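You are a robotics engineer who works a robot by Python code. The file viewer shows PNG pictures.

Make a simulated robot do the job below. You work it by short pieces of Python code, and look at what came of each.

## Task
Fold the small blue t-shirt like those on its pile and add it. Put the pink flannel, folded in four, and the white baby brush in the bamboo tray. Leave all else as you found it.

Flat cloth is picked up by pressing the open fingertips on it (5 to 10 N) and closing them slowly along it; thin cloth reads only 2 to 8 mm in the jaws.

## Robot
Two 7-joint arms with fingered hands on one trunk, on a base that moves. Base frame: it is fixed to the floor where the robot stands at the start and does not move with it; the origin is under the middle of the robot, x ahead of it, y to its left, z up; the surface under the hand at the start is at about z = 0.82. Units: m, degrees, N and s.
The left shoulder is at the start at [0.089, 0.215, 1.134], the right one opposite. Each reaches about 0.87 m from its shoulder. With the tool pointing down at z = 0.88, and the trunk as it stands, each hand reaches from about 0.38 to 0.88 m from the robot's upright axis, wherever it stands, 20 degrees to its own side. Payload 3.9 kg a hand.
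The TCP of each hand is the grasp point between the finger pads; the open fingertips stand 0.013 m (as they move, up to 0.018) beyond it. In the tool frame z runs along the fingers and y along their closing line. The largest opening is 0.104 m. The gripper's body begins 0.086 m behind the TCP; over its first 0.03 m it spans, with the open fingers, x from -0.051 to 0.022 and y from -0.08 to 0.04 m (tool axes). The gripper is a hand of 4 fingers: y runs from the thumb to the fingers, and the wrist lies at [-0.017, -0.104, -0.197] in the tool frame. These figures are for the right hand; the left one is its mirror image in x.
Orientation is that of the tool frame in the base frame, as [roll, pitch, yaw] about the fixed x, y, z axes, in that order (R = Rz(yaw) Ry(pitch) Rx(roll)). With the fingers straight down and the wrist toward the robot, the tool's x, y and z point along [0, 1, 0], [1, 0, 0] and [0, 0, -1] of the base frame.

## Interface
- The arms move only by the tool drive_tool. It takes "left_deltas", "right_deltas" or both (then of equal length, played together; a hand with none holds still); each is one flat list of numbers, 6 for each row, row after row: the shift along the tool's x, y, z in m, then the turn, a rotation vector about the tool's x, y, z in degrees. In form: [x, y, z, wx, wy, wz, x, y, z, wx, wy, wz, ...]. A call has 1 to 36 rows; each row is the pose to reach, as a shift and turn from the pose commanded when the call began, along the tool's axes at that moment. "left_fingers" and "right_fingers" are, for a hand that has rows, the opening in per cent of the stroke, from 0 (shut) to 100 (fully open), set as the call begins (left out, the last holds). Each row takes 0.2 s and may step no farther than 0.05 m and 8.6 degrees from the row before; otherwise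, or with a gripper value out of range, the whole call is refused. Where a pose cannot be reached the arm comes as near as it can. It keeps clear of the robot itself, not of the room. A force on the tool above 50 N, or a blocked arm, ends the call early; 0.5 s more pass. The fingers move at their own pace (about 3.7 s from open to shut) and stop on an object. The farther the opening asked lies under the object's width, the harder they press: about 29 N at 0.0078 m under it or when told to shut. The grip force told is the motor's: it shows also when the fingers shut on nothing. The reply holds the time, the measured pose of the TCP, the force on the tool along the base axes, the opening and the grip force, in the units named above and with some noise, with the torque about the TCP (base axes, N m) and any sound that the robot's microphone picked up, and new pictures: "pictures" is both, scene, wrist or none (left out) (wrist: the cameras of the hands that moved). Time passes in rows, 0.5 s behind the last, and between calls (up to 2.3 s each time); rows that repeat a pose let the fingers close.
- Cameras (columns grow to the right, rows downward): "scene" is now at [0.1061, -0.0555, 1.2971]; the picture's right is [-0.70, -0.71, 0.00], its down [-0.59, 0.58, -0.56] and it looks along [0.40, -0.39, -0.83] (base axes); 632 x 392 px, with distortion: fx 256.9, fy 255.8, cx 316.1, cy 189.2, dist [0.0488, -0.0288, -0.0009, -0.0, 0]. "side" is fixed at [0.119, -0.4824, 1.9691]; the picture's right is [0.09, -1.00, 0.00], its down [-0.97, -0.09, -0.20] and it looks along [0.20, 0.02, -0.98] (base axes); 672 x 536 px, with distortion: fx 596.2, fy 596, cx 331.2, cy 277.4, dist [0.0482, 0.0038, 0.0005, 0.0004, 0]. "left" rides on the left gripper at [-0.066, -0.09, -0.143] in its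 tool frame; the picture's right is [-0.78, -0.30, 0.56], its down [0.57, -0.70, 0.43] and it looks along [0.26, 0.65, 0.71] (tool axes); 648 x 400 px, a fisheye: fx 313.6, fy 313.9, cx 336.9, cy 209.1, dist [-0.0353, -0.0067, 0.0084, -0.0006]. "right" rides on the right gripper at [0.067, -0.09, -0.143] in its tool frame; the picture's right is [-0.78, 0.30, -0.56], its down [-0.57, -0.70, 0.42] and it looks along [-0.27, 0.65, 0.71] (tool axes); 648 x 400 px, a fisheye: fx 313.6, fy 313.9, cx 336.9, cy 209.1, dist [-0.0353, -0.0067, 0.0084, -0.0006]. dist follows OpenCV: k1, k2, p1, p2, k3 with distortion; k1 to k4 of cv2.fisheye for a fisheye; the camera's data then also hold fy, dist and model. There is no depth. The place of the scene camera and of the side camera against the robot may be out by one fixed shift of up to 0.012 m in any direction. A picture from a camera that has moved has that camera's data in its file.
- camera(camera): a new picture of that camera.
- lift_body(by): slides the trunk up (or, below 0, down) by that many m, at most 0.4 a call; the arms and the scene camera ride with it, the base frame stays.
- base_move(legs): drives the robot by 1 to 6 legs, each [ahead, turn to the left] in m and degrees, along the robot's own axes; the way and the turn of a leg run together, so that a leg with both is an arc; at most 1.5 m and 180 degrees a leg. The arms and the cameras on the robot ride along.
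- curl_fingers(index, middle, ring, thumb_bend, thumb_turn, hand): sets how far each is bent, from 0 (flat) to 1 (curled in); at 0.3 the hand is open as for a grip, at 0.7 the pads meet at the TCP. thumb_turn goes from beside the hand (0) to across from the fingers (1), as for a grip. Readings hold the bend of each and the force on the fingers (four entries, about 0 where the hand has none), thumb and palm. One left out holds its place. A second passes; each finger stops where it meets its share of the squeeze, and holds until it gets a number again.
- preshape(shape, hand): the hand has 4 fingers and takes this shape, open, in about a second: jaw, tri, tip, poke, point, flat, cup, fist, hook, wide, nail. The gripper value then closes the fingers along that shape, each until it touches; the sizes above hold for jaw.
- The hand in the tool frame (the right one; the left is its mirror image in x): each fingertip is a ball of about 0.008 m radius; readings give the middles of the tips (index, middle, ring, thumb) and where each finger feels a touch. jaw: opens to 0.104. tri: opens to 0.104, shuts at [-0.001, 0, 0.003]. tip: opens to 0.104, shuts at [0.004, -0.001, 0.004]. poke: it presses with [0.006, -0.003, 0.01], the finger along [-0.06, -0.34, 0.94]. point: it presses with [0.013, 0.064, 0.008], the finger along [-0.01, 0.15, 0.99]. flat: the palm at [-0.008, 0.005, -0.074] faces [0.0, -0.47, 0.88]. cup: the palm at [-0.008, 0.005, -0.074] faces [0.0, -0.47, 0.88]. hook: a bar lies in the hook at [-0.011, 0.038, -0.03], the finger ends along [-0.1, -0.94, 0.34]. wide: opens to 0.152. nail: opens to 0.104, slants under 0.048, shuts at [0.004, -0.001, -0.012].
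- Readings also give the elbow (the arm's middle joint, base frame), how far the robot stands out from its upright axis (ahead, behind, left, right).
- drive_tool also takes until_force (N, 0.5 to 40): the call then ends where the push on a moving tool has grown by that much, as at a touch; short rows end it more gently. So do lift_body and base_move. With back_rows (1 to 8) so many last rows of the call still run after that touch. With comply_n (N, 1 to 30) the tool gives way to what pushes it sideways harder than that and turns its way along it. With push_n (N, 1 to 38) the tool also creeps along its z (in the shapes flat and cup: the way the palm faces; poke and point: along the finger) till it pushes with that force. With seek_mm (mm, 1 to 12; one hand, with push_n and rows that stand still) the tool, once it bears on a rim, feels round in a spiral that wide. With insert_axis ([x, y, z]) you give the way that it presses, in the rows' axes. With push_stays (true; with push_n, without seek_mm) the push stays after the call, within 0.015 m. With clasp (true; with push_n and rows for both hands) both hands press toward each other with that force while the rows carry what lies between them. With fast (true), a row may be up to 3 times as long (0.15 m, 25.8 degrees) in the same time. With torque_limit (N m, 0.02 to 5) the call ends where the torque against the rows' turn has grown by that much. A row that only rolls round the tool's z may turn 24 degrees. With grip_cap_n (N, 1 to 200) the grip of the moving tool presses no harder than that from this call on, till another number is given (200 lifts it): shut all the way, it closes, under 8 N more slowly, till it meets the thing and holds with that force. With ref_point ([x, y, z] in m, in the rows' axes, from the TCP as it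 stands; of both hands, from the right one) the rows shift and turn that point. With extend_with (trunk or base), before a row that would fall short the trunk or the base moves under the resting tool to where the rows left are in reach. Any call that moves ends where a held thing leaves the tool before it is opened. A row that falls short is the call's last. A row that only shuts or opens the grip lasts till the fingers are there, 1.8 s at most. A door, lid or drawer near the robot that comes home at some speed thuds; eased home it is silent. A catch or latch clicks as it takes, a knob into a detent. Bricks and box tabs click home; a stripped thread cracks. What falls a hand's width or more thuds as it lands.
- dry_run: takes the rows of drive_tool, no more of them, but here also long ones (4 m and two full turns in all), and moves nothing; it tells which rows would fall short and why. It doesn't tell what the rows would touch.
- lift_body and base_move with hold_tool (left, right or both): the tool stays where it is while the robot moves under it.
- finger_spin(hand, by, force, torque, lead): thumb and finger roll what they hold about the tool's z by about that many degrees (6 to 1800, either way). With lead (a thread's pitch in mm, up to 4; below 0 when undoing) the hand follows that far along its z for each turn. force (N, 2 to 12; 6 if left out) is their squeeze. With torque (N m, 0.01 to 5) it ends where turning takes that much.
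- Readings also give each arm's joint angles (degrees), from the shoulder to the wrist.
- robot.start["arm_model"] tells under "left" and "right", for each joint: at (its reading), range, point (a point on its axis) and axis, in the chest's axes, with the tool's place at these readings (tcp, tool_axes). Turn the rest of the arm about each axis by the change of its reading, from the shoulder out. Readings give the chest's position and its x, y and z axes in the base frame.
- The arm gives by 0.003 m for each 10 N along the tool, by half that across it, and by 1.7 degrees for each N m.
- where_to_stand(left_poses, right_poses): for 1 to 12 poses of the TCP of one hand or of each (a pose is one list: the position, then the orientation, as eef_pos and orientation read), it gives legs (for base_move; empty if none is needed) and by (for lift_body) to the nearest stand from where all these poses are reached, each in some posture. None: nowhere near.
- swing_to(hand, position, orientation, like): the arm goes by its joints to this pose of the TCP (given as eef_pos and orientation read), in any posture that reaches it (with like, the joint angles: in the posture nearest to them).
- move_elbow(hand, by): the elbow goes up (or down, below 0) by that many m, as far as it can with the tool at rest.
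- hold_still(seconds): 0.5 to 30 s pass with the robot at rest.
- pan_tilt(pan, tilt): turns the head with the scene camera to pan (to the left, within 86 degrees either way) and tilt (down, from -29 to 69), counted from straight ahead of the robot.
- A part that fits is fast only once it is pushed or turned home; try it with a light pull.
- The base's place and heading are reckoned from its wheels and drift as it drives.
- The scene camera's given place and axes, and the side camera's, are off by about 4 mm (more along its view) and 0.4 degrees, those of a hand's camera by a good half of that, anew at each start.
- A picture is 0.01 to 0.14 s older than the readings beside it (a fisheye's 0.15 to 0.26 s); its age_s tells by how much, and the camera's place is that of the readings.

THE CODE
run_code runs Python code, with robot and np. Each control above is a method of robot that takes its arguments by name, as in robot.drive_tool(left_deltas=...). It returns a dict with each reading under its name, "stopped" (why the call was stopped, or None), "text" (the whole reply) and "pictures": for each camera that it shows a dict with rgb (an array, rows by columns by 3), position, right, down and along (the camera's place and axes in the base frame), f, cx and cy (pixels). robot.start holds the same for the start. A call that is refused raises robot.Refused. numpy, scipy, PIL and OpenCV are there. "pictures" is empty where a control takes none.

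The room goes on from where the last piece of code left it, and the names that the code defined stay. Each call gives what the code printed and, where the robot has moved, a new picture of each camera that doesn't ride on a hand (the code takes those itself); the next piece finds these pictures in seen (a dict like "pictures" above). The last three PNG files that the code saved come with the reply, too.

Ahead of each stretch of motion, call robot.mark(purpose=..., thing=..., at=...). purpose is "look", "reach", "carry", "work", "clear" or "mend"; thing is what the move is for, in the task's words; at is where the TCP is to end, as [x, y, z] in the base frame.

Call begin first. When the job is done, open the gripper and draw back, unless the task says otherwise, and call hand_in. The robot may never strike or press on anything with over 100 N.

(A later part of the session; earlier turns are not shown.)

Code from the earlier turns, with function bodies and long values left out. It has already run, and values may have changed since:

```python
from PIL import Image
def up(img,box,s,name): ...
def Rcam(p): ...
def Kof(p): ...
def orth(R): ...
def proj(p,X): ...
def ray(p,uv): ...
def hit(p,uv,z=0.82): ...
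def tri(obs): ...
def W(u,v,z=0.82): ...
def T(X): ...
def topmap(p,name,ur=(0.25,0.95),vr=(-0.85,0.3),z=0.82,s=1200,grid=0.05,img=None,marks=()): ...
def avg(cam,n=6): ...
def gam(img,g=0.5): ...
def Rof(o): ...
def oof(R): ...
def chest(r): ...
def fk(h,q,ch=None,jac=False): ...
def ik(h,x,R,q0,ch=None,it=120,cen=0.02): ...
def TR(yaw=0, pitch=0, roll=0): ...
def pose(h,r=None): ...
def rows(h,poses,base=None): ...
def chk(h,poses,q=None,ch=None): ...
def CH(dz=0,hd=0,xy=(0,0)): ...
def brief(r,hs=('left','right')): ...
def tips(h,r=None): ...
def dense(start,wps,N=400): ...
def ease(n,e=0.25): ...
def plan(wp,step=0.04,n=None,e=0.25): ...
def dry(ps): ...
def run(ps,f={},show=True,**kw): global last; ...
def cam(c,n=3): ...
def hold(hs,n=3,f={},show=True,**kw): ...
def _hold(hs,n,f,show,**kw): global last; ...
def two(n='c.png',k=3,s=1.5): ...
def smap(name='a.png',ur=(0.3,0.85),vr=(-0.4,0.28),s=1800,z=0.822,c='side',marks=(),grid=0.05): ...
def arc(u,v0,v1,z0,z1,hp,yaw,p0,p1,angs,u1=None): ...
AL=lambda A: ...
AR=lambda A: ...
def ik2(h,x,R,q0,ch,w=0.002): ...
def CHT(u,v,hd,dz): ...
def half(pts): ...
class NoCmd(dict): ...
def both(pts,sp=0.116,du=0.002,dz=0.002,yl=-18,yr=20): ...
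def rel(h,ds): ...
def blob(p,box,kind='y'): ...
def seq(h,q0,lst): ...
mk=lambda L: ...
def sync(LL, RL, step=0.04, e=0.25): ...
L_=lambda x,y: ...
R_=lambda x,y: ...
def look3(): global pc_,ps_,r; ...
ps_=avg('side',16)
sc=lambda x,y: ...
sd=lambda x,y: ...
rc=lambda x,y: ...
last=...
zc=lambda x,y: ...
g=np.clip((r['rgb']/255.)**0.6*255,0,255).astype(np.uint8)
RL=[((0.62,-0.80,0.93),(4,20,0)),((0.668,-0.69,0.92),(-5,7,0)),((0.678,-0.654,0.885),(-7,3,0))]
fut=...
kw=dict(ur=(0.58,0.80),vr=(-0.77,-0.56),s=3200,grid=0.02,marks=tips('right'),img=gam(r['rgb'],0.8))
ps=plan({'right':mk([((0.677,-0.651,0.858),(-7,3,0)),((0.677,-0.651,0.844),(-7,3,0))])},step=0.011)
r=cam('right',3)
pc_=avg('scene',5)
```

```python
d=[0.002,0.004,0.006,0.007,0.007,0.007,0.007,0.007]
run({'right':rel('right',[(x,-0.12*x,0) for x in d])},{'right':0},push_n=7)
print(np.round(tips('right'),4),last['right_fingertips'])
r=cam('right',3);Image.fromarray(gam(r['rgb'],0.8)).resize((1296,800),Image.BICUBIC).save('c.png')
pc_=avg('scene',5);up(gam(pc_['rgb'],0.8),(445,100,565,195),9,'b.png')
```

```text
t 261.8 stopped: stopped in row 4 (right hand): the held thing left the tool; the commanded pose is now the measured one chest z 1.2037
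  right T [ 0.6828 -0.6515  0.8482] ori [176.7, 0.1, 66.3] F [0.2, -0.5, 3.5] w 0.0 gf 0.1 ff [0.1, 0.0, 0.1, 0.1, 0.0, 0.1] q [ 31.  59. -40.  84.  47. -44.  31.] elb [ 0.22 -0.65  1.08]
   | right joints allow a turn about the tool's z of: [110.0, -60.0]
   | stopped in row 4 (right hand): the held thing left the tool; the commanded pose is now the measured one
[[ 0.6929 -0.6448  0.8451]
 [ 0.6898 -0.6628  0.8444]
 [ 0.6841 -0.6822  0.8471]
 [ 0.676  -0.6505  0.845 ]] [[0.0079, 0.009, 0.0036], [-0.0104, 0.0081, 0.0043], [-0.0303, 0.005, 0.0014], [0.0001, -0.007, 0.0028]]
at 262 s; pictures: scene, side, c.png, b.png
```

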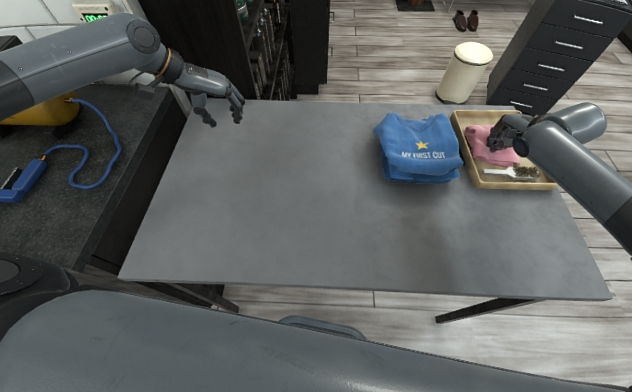

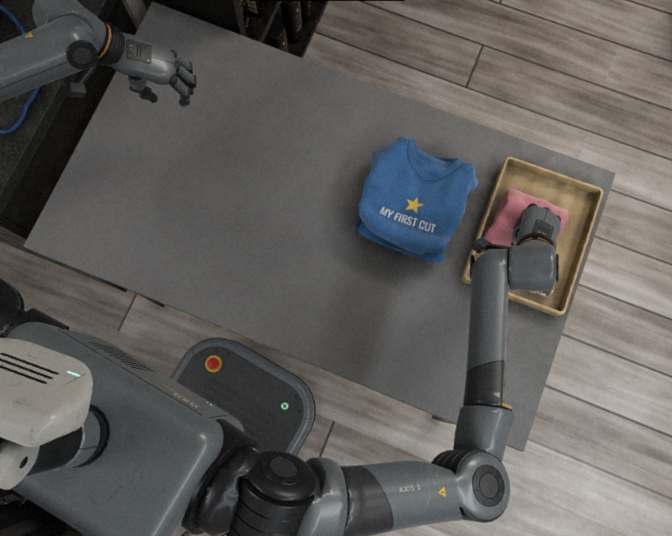

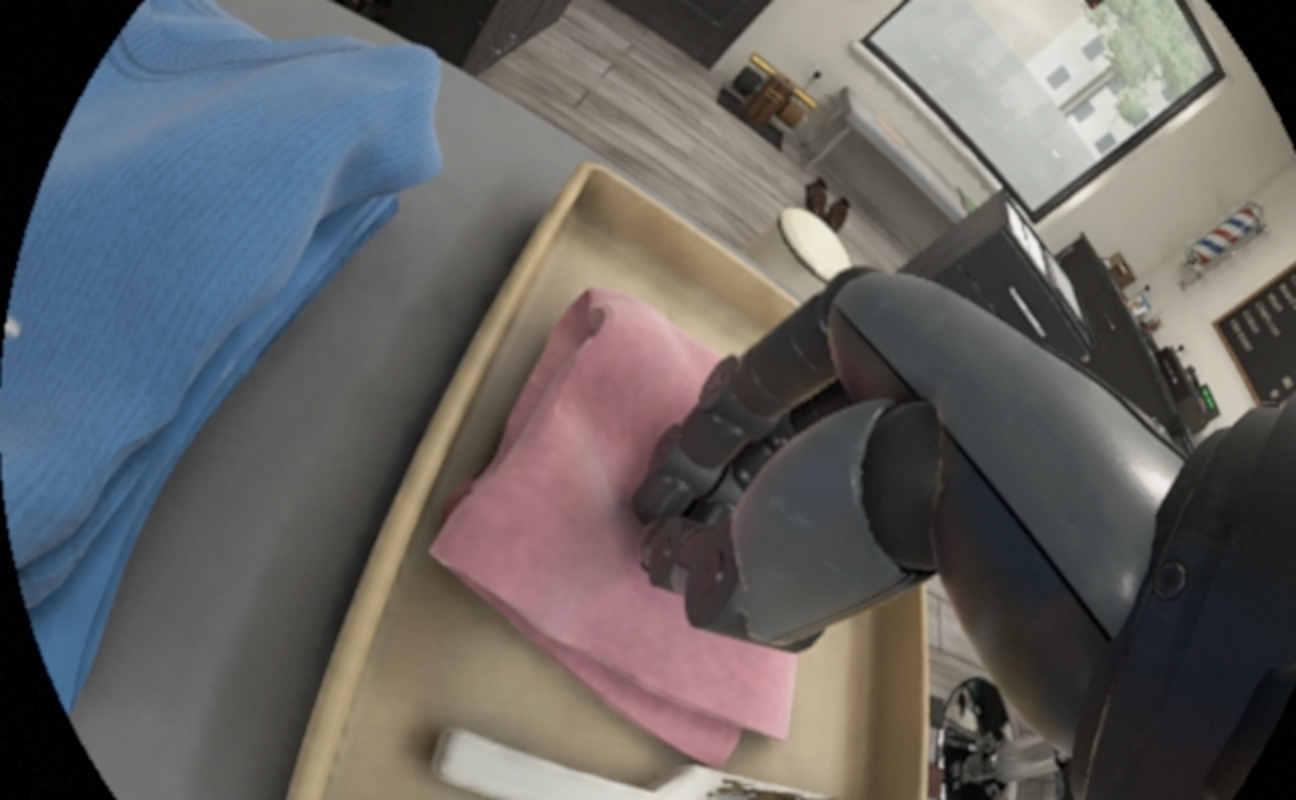

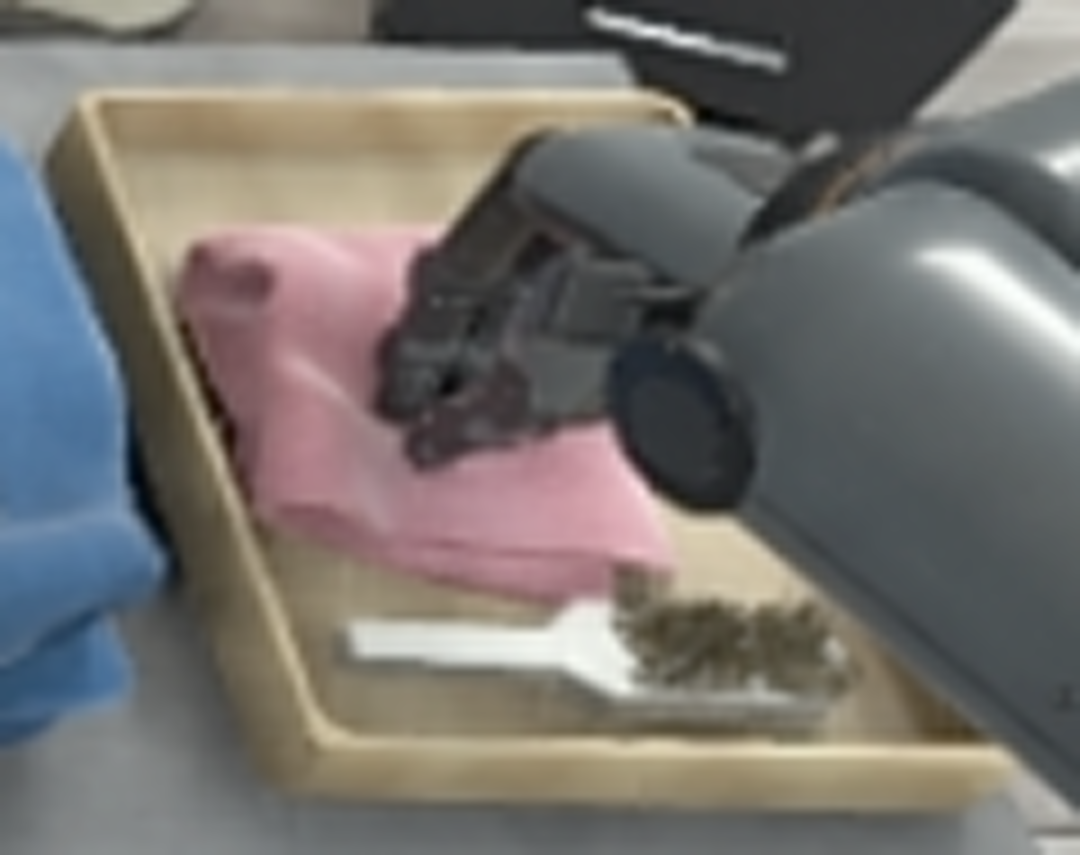

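```python
r=avg('right',10)
g=gam(r['rgb'],0.6)
topmap(r,'a.png',ur=(0.60,0.80),vr=(-0.75,-0.56),z=0.838,s=5000,grid=0.02,marks=tips('right'),img=g)
up(g,(195,130,335,320),6,'b.png')
print(last['right_wrist_force'],last['right_moment'])
```

```text
[0.2, -0.5, 3.5] [0.05, -0.09, 0.04]
at 262 s; pictures: a.png, b.png
```

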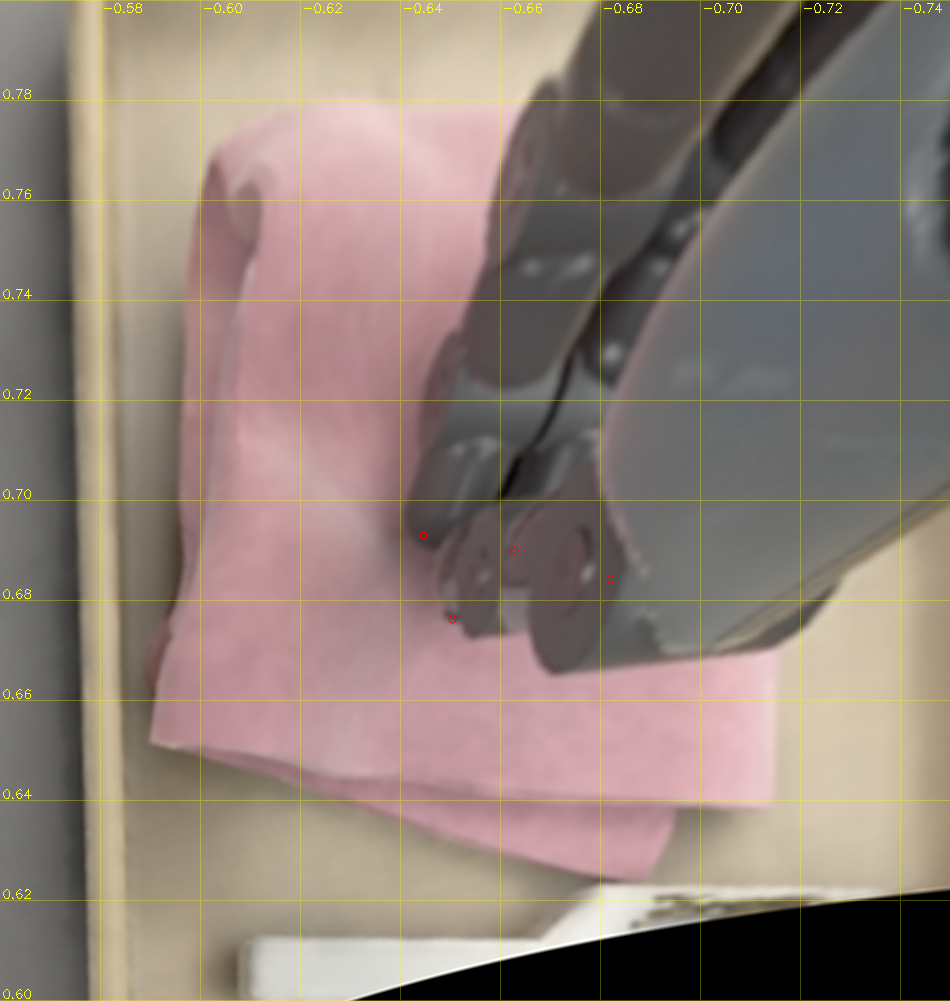

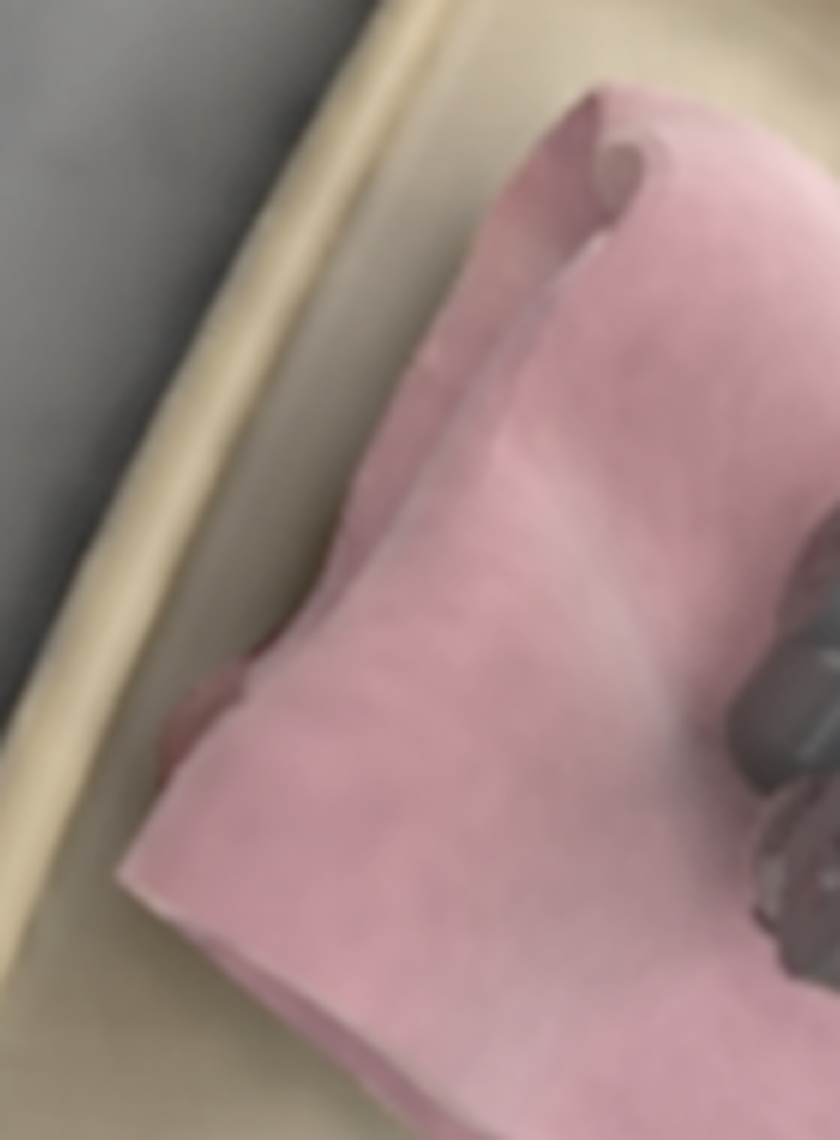

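```python
robot.mark(purpose="mend",thing="pink flannel: pat its open corner flat and feel the layers",at=list(map(float,W(0.668,-0.692,0.846))))
ps=plan({'right':mk([((0.682,-0.654,0.866),(-7,2,0)),((0.674,-0.678,0.873),(-6,1,0)),((0.668,-0.692,0.858),(-5,0,0))])},step=0.014)
run(ps,show=False)
ps=plan({'right':mk([((0.668,-0.692,0.838),(-5,0,0))])},step=0.005)
run(ps,until_force=4)
print(np.round(tips('right'),4))
r=cam('right',4);Image.fromarray(gam(r['rgb'],0.8)).resize((1296,800),Image.BICUBIC).save('c.png')
pc_=avg('scene',5);up(gam(pc_['rgb'],0.8),(445,100,565,195),9,'b.png')
```

```text
t 265.4 stopped: stopped in row 5 (right hand): the force on the tool changed by as much as was asked; the commanded pose now lies on the row's line, as far along as the tool got chest z 1.2036
  right T [ 0.6684 -0.692   0.8439] ori [-180.0, 0.1, 68.5] F [-0.3, -0.8, 1.9] w 0.0 gf 29.2 ff [0.1, 0.0, 0.1, 0.0, 0.1, 0.0] q [ 32.  61. -39.  79.  58. -45.  18.] elb [ 0.22 -0.66  1.1 ]
   | right joints allow a turn about the tool's z of: [110.0, -50.0]
   | stopped in row 5 (right hand): the force on the tool changed by as much as was asked; the commanded pose now lies on the row's line, as far along as the tool got
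[[ 0.6746 -0.6855  0.8393]
 [ 0.6729 -0.7035  0.8376]
 [ 0.6662 -0.7205  0.8449]
 [ 0.6696 -0.6948  0.8418]]
at 265 s; pictures: scene, side, c.png, b.png
```

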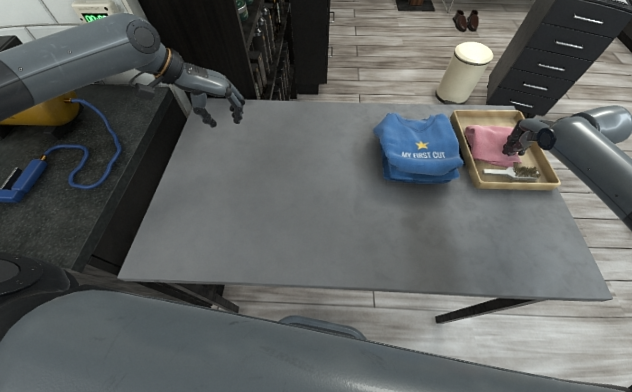

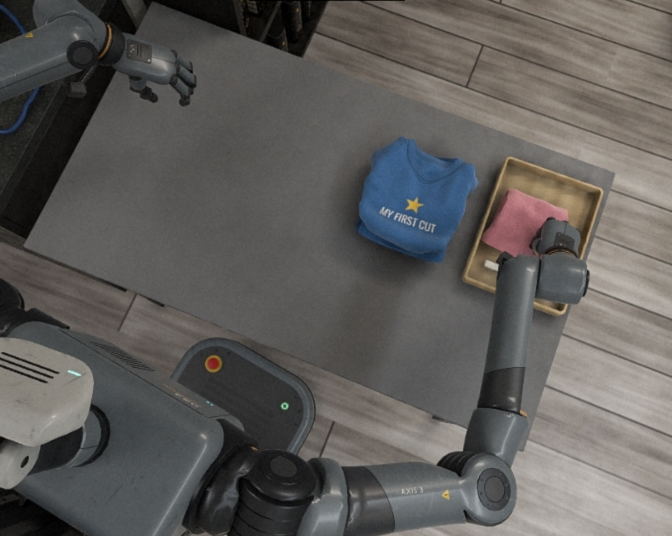

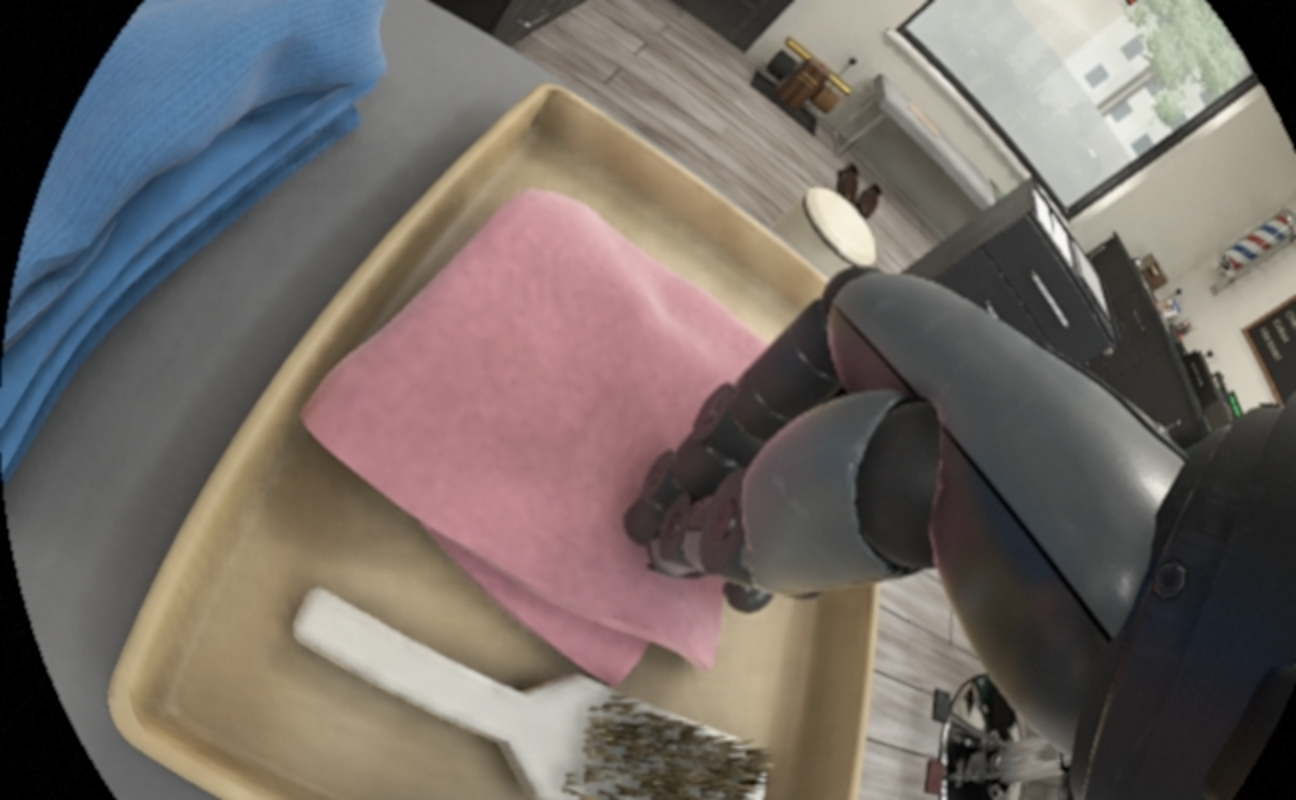

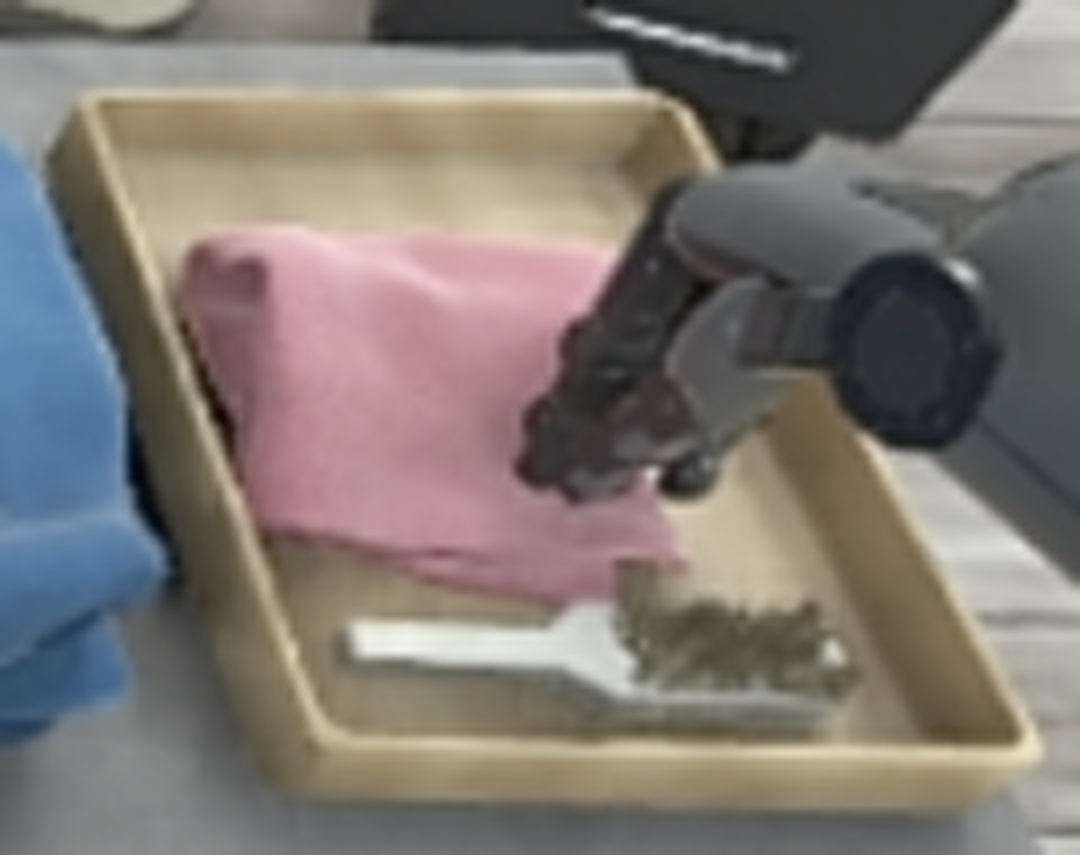

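```python
robot.mark(purpose="mend",thing="pink flannel: lift its top half to free the lower one",at=list(map(float,W(0.673,-0.682,0.841))))
ps=plan({'right':mk([((0.668,-0.691,0.862),(-8,0,0))])},step=0.012);run(ps,show=False)
ps=plan({'right':mk([((0.671,-0.685,0.868),(-24,0,0)),((0.673,-0.682,0.858),(-35,0,0))])},step=0.025,n=7)
if dry(ps): run(ps,{'right':35})
print(np.round(tips('right'),4))
r=cam('right',4)
topmap(r,'a.png',ur=(0.60,0.80),vr=(-0.76,-0.56),z=0.832,s=4500,grid=0.02,marks=tips('right'),img=gam(r['rgb'],0.7))
```

```text
dry: every row is in reach
t 268.9 stopped: None chest z 1.2037
  right T [ 0.6733 -0.6813  0.8587] ori [179.9, 0.1, 38.6] F [-0.2, -0.3, 0.2] w 0.0352 gf 0.1 ff [0.1, 0.0, 0.0, 0.0, 0.0, 0.0] q [ 32.  56. -38.  83.  32. -61.  59.] elb [ 0.23 -0.65  1.08]
   | right joints allow a turn about the tool's z of: [80.0, -80.0]
[[ 0.6981 -0.6879  0.8553]
 [ 0.6886 -0.7055  0.8544]
 [ 0.677  -0.7224  0.8587]
 [ 0.6514 -0.6656  0.8559]]
at 269 s; pictures: scene, side, a.png
```

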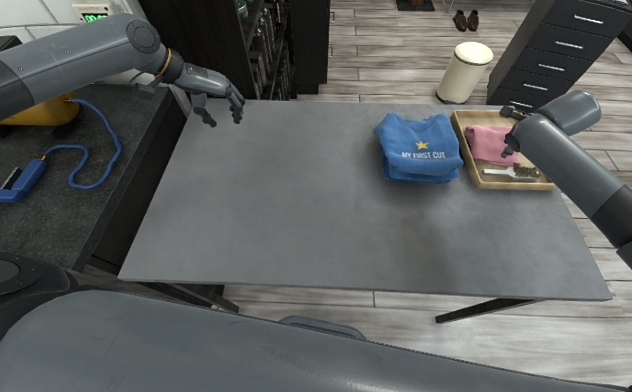

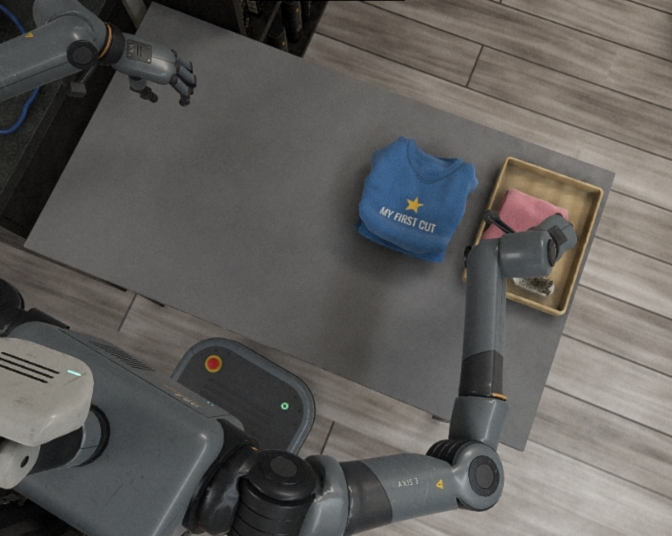

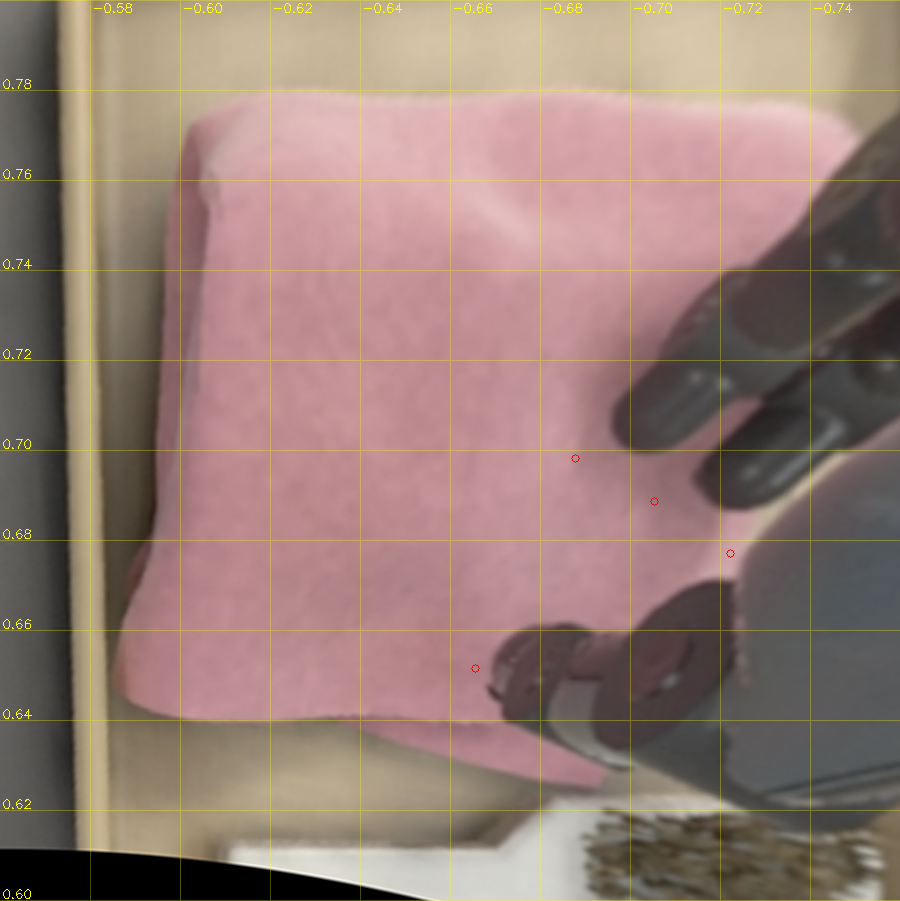

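```python
ps=plan({'right':mk([((0.6735,-0.681,0.841),(-35,0.5,0))])},step=0.008)
run(ps,until_force=6,show=False)
hold(('right',),6,push_n=9)
print(np.round(tips('right'),4))
r=cam('right',2);Image.fromarray(gam(r['rgb'],0.8)).resize((1296,800),Image.BICUBIC).save('a.png')
hold(('right',),8,{'right':0},push_n=9)
print(np.round(tips('right'),4),last['right_fingertips'])
r=cam('right',3);Image.fromarray(gam(r['rgb'],0.8)).resize((1296,800),Image.BICUBIC).save('c.png')
pc_=avg('scene',5);up(gam(pc_['rgb'],0.8),(445,100,565,195),9,'b.png')
```

```text
t 272.2 stopped: None chest z 1.2038
  right T [ 0.6736 -0.6801  0.8449] ori [179.0, -0.2, 38.2] F [-1.3, 0.0, 7.8] w 0.0384 gf 0.0 ff [0.0, 0.0, 0.0, 0.0, 0.0, 0.1] q [ 31.  54. -38.  81.  30. -59.  61.] elb [ 0.23 -0.64  1.07]
   | left_mean force: [0.46, -0.31, -0.17]
   | right_mean force: [-0.83, 0.28, 6.69]
   | right joints allow a turn about the tool's z of: [80.0, -80.0]
[[ 0.7001 -0.6884  0.8411]
 [ 0.6884 -0.7038  0.8424]
 [ 0.677  -0.7213  0.8452]
 [ 0.6518 -0.6645  0.8426]]
t 275.9 stopped: None chest z 1.2038
  right T [ 0.6741 -0.6804  0.8441] ori [179.1, -0.1, 38.1] F [-0.2, -0.9, 8.5] w 0.0005 gf 29.6 ff [0.0, 0.0, 0.0, 0.1, 0.1, 0.0] q [ 31.  54. -39.  81.  30. -59.  61.] elb [ 0.23 -0.64  1.07]
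   | left_mean force: [0.44, -0.31, -0.18]
   | right_mean force: [-0.06, -0.74, 8.58]
   | right joints allow a turn about the tool's z of: [80.0, -80.0]
[[ 0.688  -0.6802  0.8417]
 [ 0.6749 -0.6937  0.8388]
 [ 0.6599 -0.7071  0.843 ]
 [ 0.6698 -0.6771  0.8424]] [[0.0082, 0.0112, 0.0026], [-0.0104, 0.0083, 0.0054], [-0.03, 0.0038, 0.0011], [0.0002, -0.0054, 0.0016]]
at 276 s; pictures: scene, side, a.png, c.png, b.png
```

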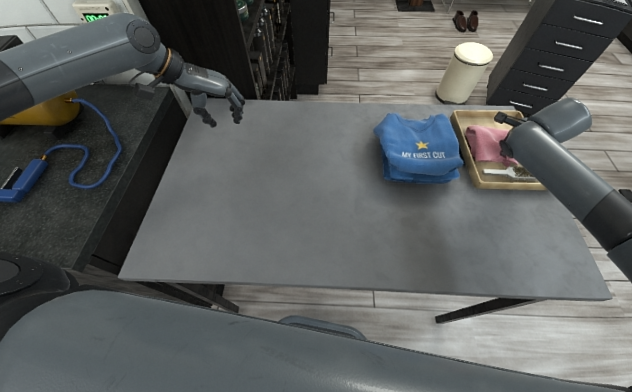

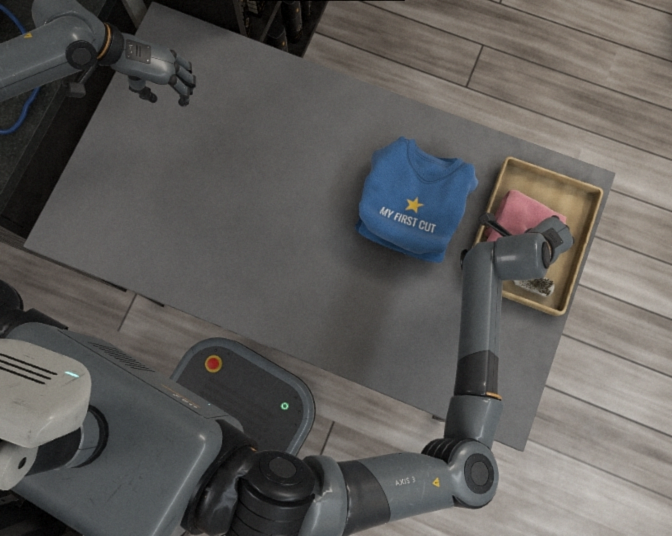

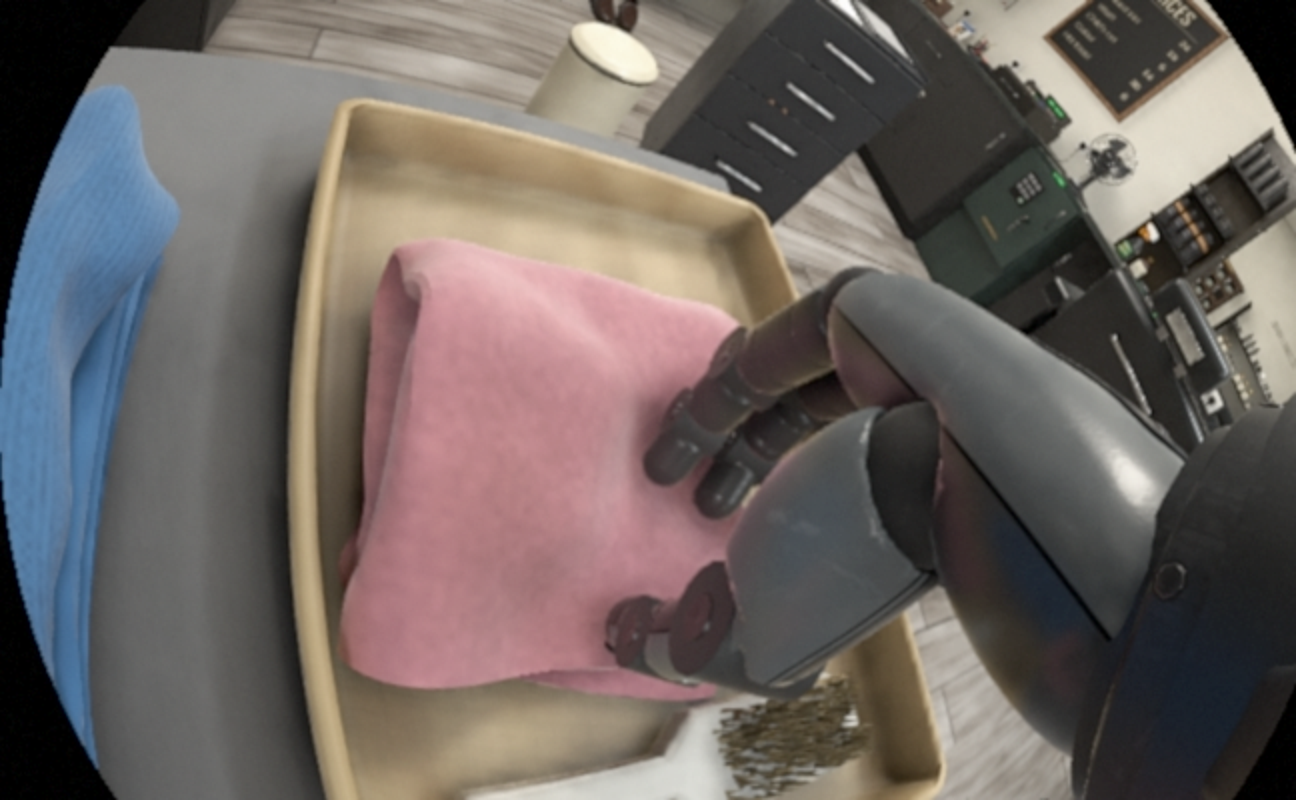

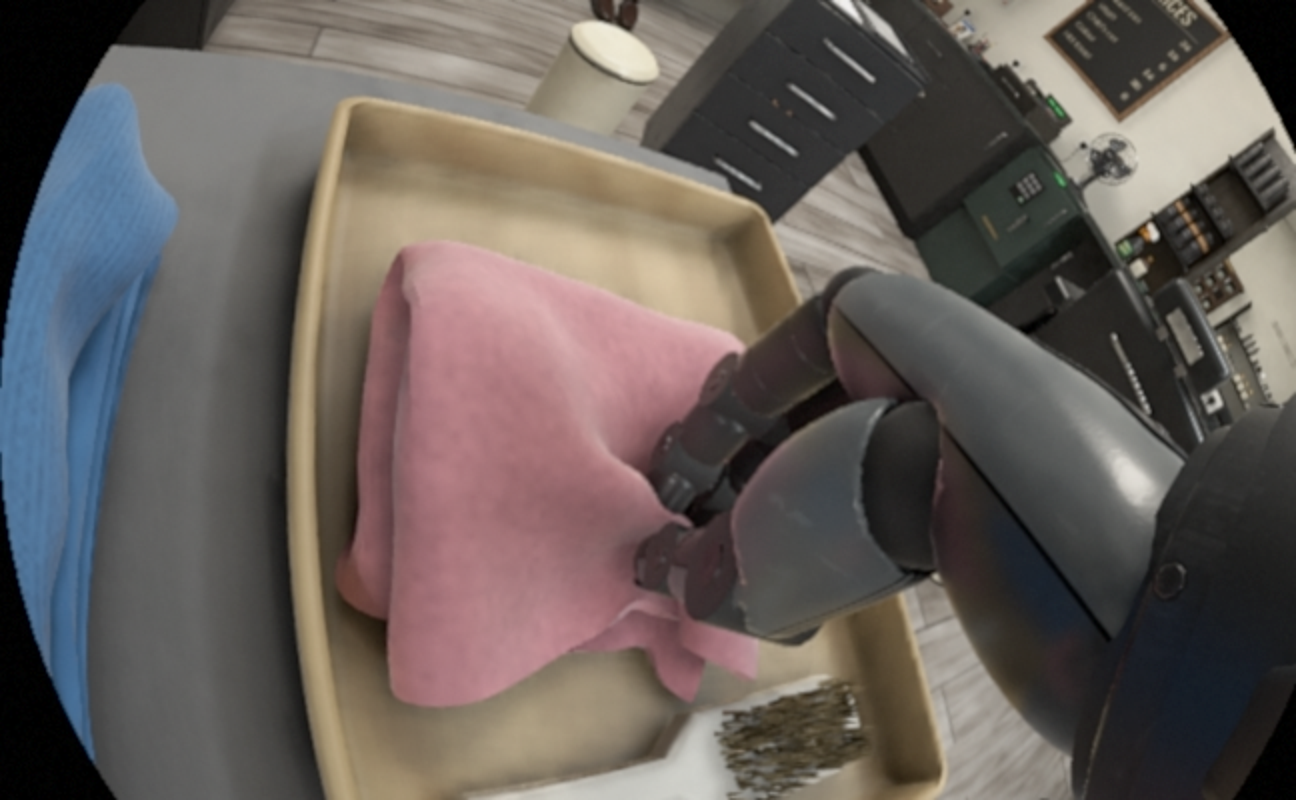

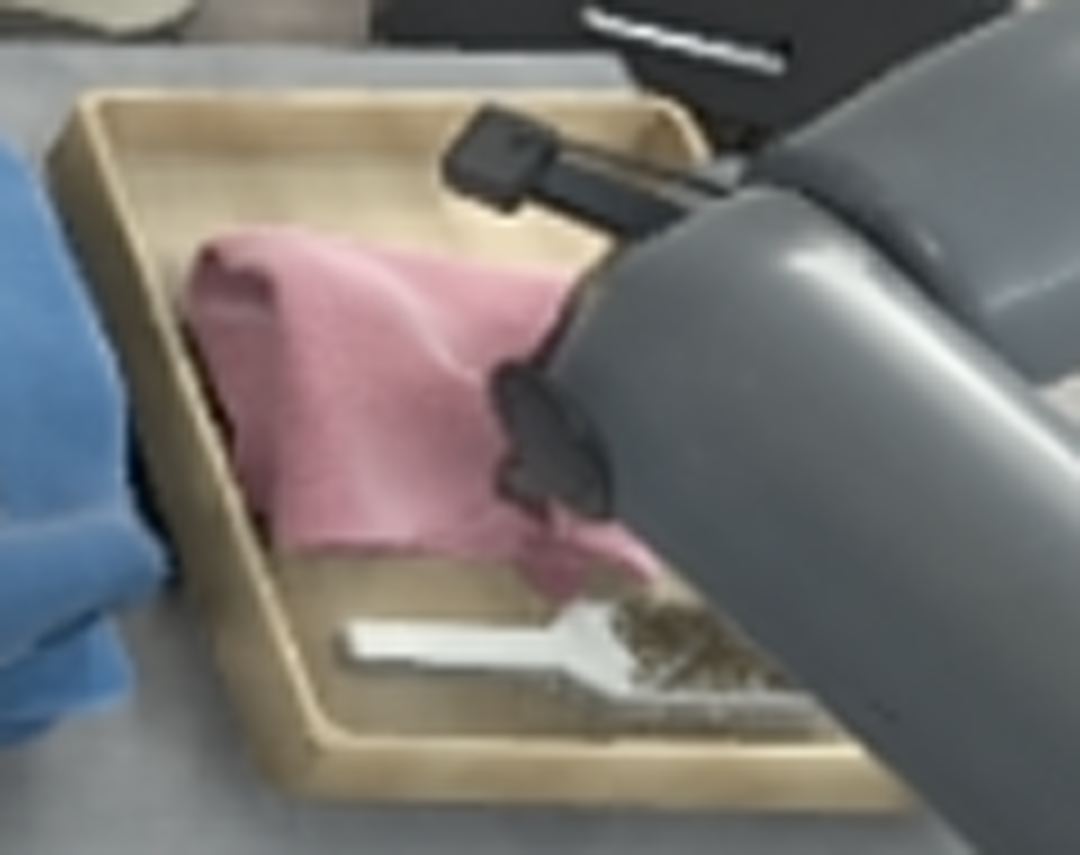

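```python
ps=plan({'right':mk([((0.68,-0.682,0.872),(-35,0,0)),((0.708,-0.686,0.91),(-30,5,0)),((0.755,-0.69,0.935),(-22,12,0))])},step=0.016)
if dry(ps): run(ps)
def look4():
    global r,pc_,ps_
    r=cam('right',4);Image.fromarray(gam(r['rgb'],0.8)).resize((1296,800),Image.BICUBIC).save('c.png')
    pc_=avg('scene',6);up(gam(pc_['rgb'],0.75),(440,60,575,195),8,'b.png')
look4()
```

```text
dry: every row is in reach
t 278.4 stopped: None chest z 1.2035
  right T [ 0.7553 -0.6903  0.9283] ori [168.6, 0.0, 51.5] F [-0.3, -0.1, 0.3] w 0.0 gf 28.6 ff [0.1, 0.0, 0.0, 0.1, 0.0, 0.0] q [ 41.  53. -38.  72.  34. -48.  44.] elb [ 0.27 -0.63  1.09]
   | right joints allow a turn about the tool's z of: [80.0, -60.0]
at 278 s; pictures: scene, side, c.png, b.png
```

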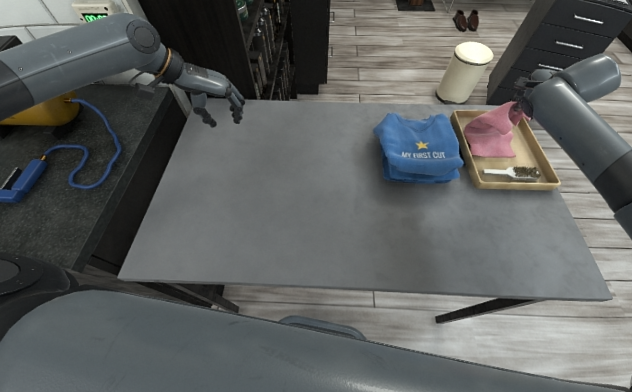

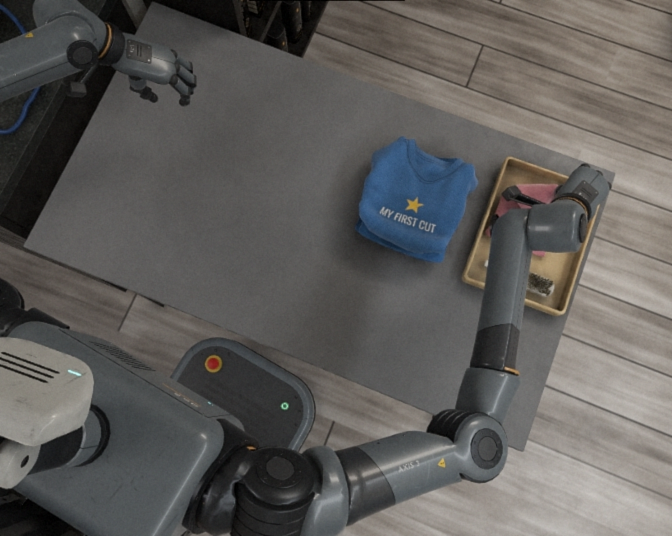

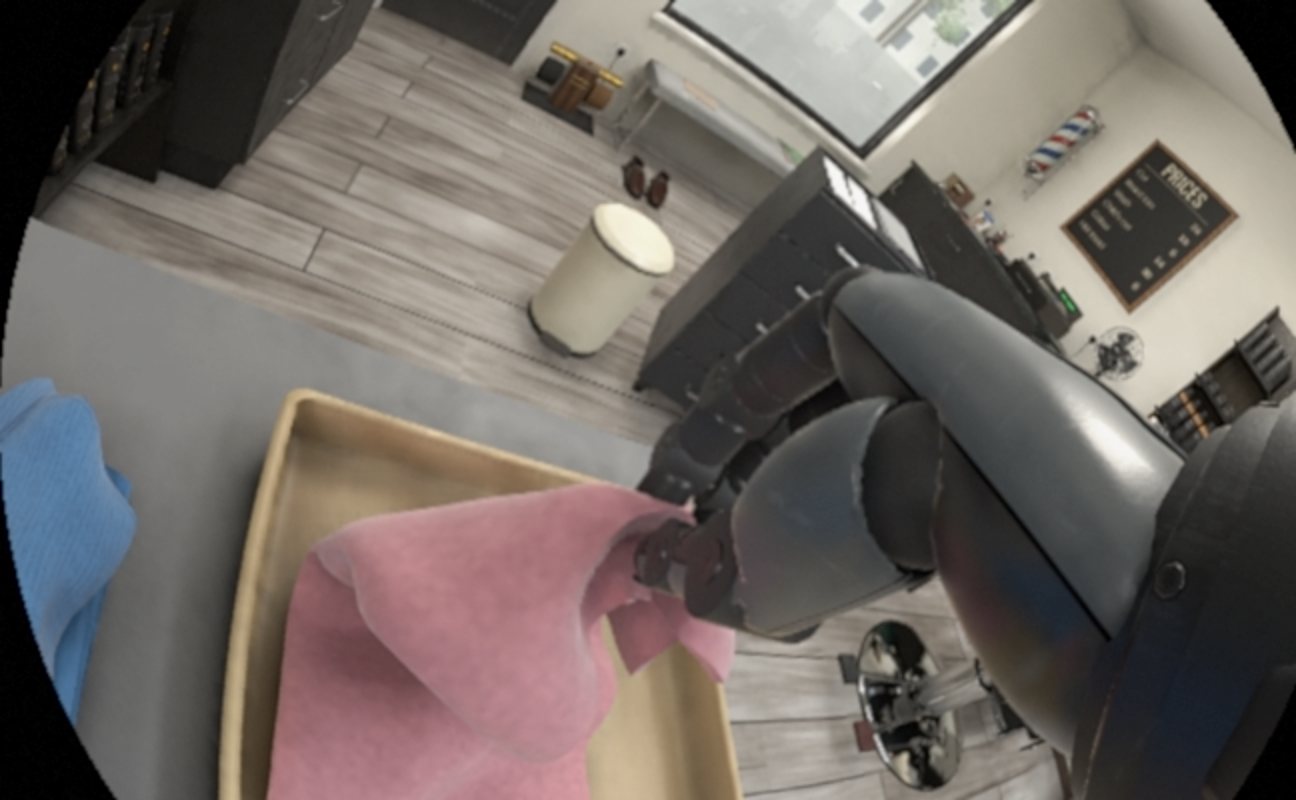

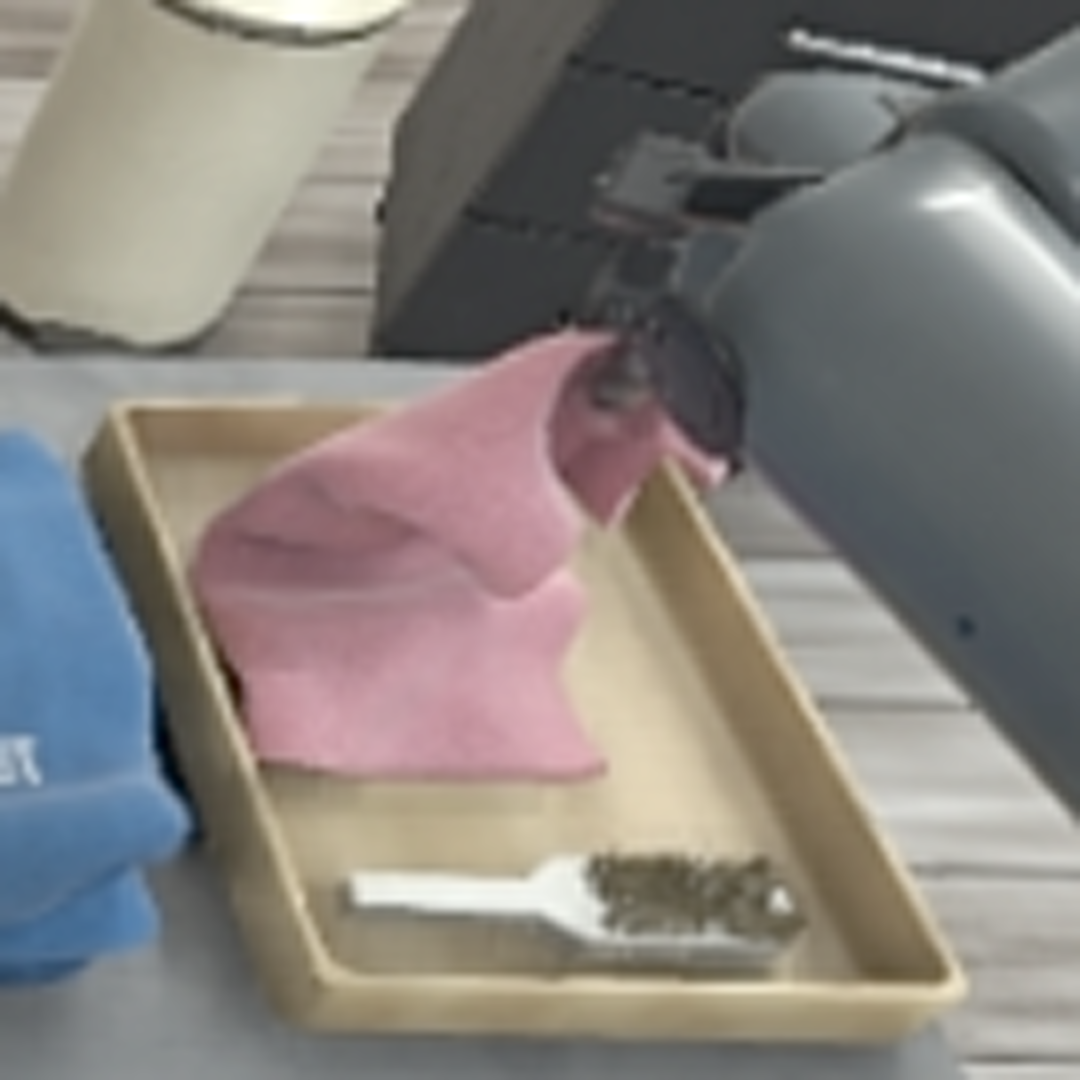

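```python
r=avg('right',10);pc_=avg('scene',16);ps_=avg('side',12)
kw=dict(ur=(0.60,0.82),vr=(-0.76,-0.56),z=0.833,s=3000,grid=0.02)
Image.fromarray(np.hstack([topmap(p,None,img=gam(p['rgb'],0.75),**kw) for p in (pc_,ps_)])).save('a.png')
up(gam(pc_['rgb'],0.75),(460,115,525,165),16,'b.png')
topmap(r,'c.png',ur=(0.64,0.82),vr=(-0.76,-0.56),z=0.833,s=4500,grid=0.02,img=gam(r['rgb'],0.75))
```

```text
at 278 s; pictures: a.png, b.png, c.png
```

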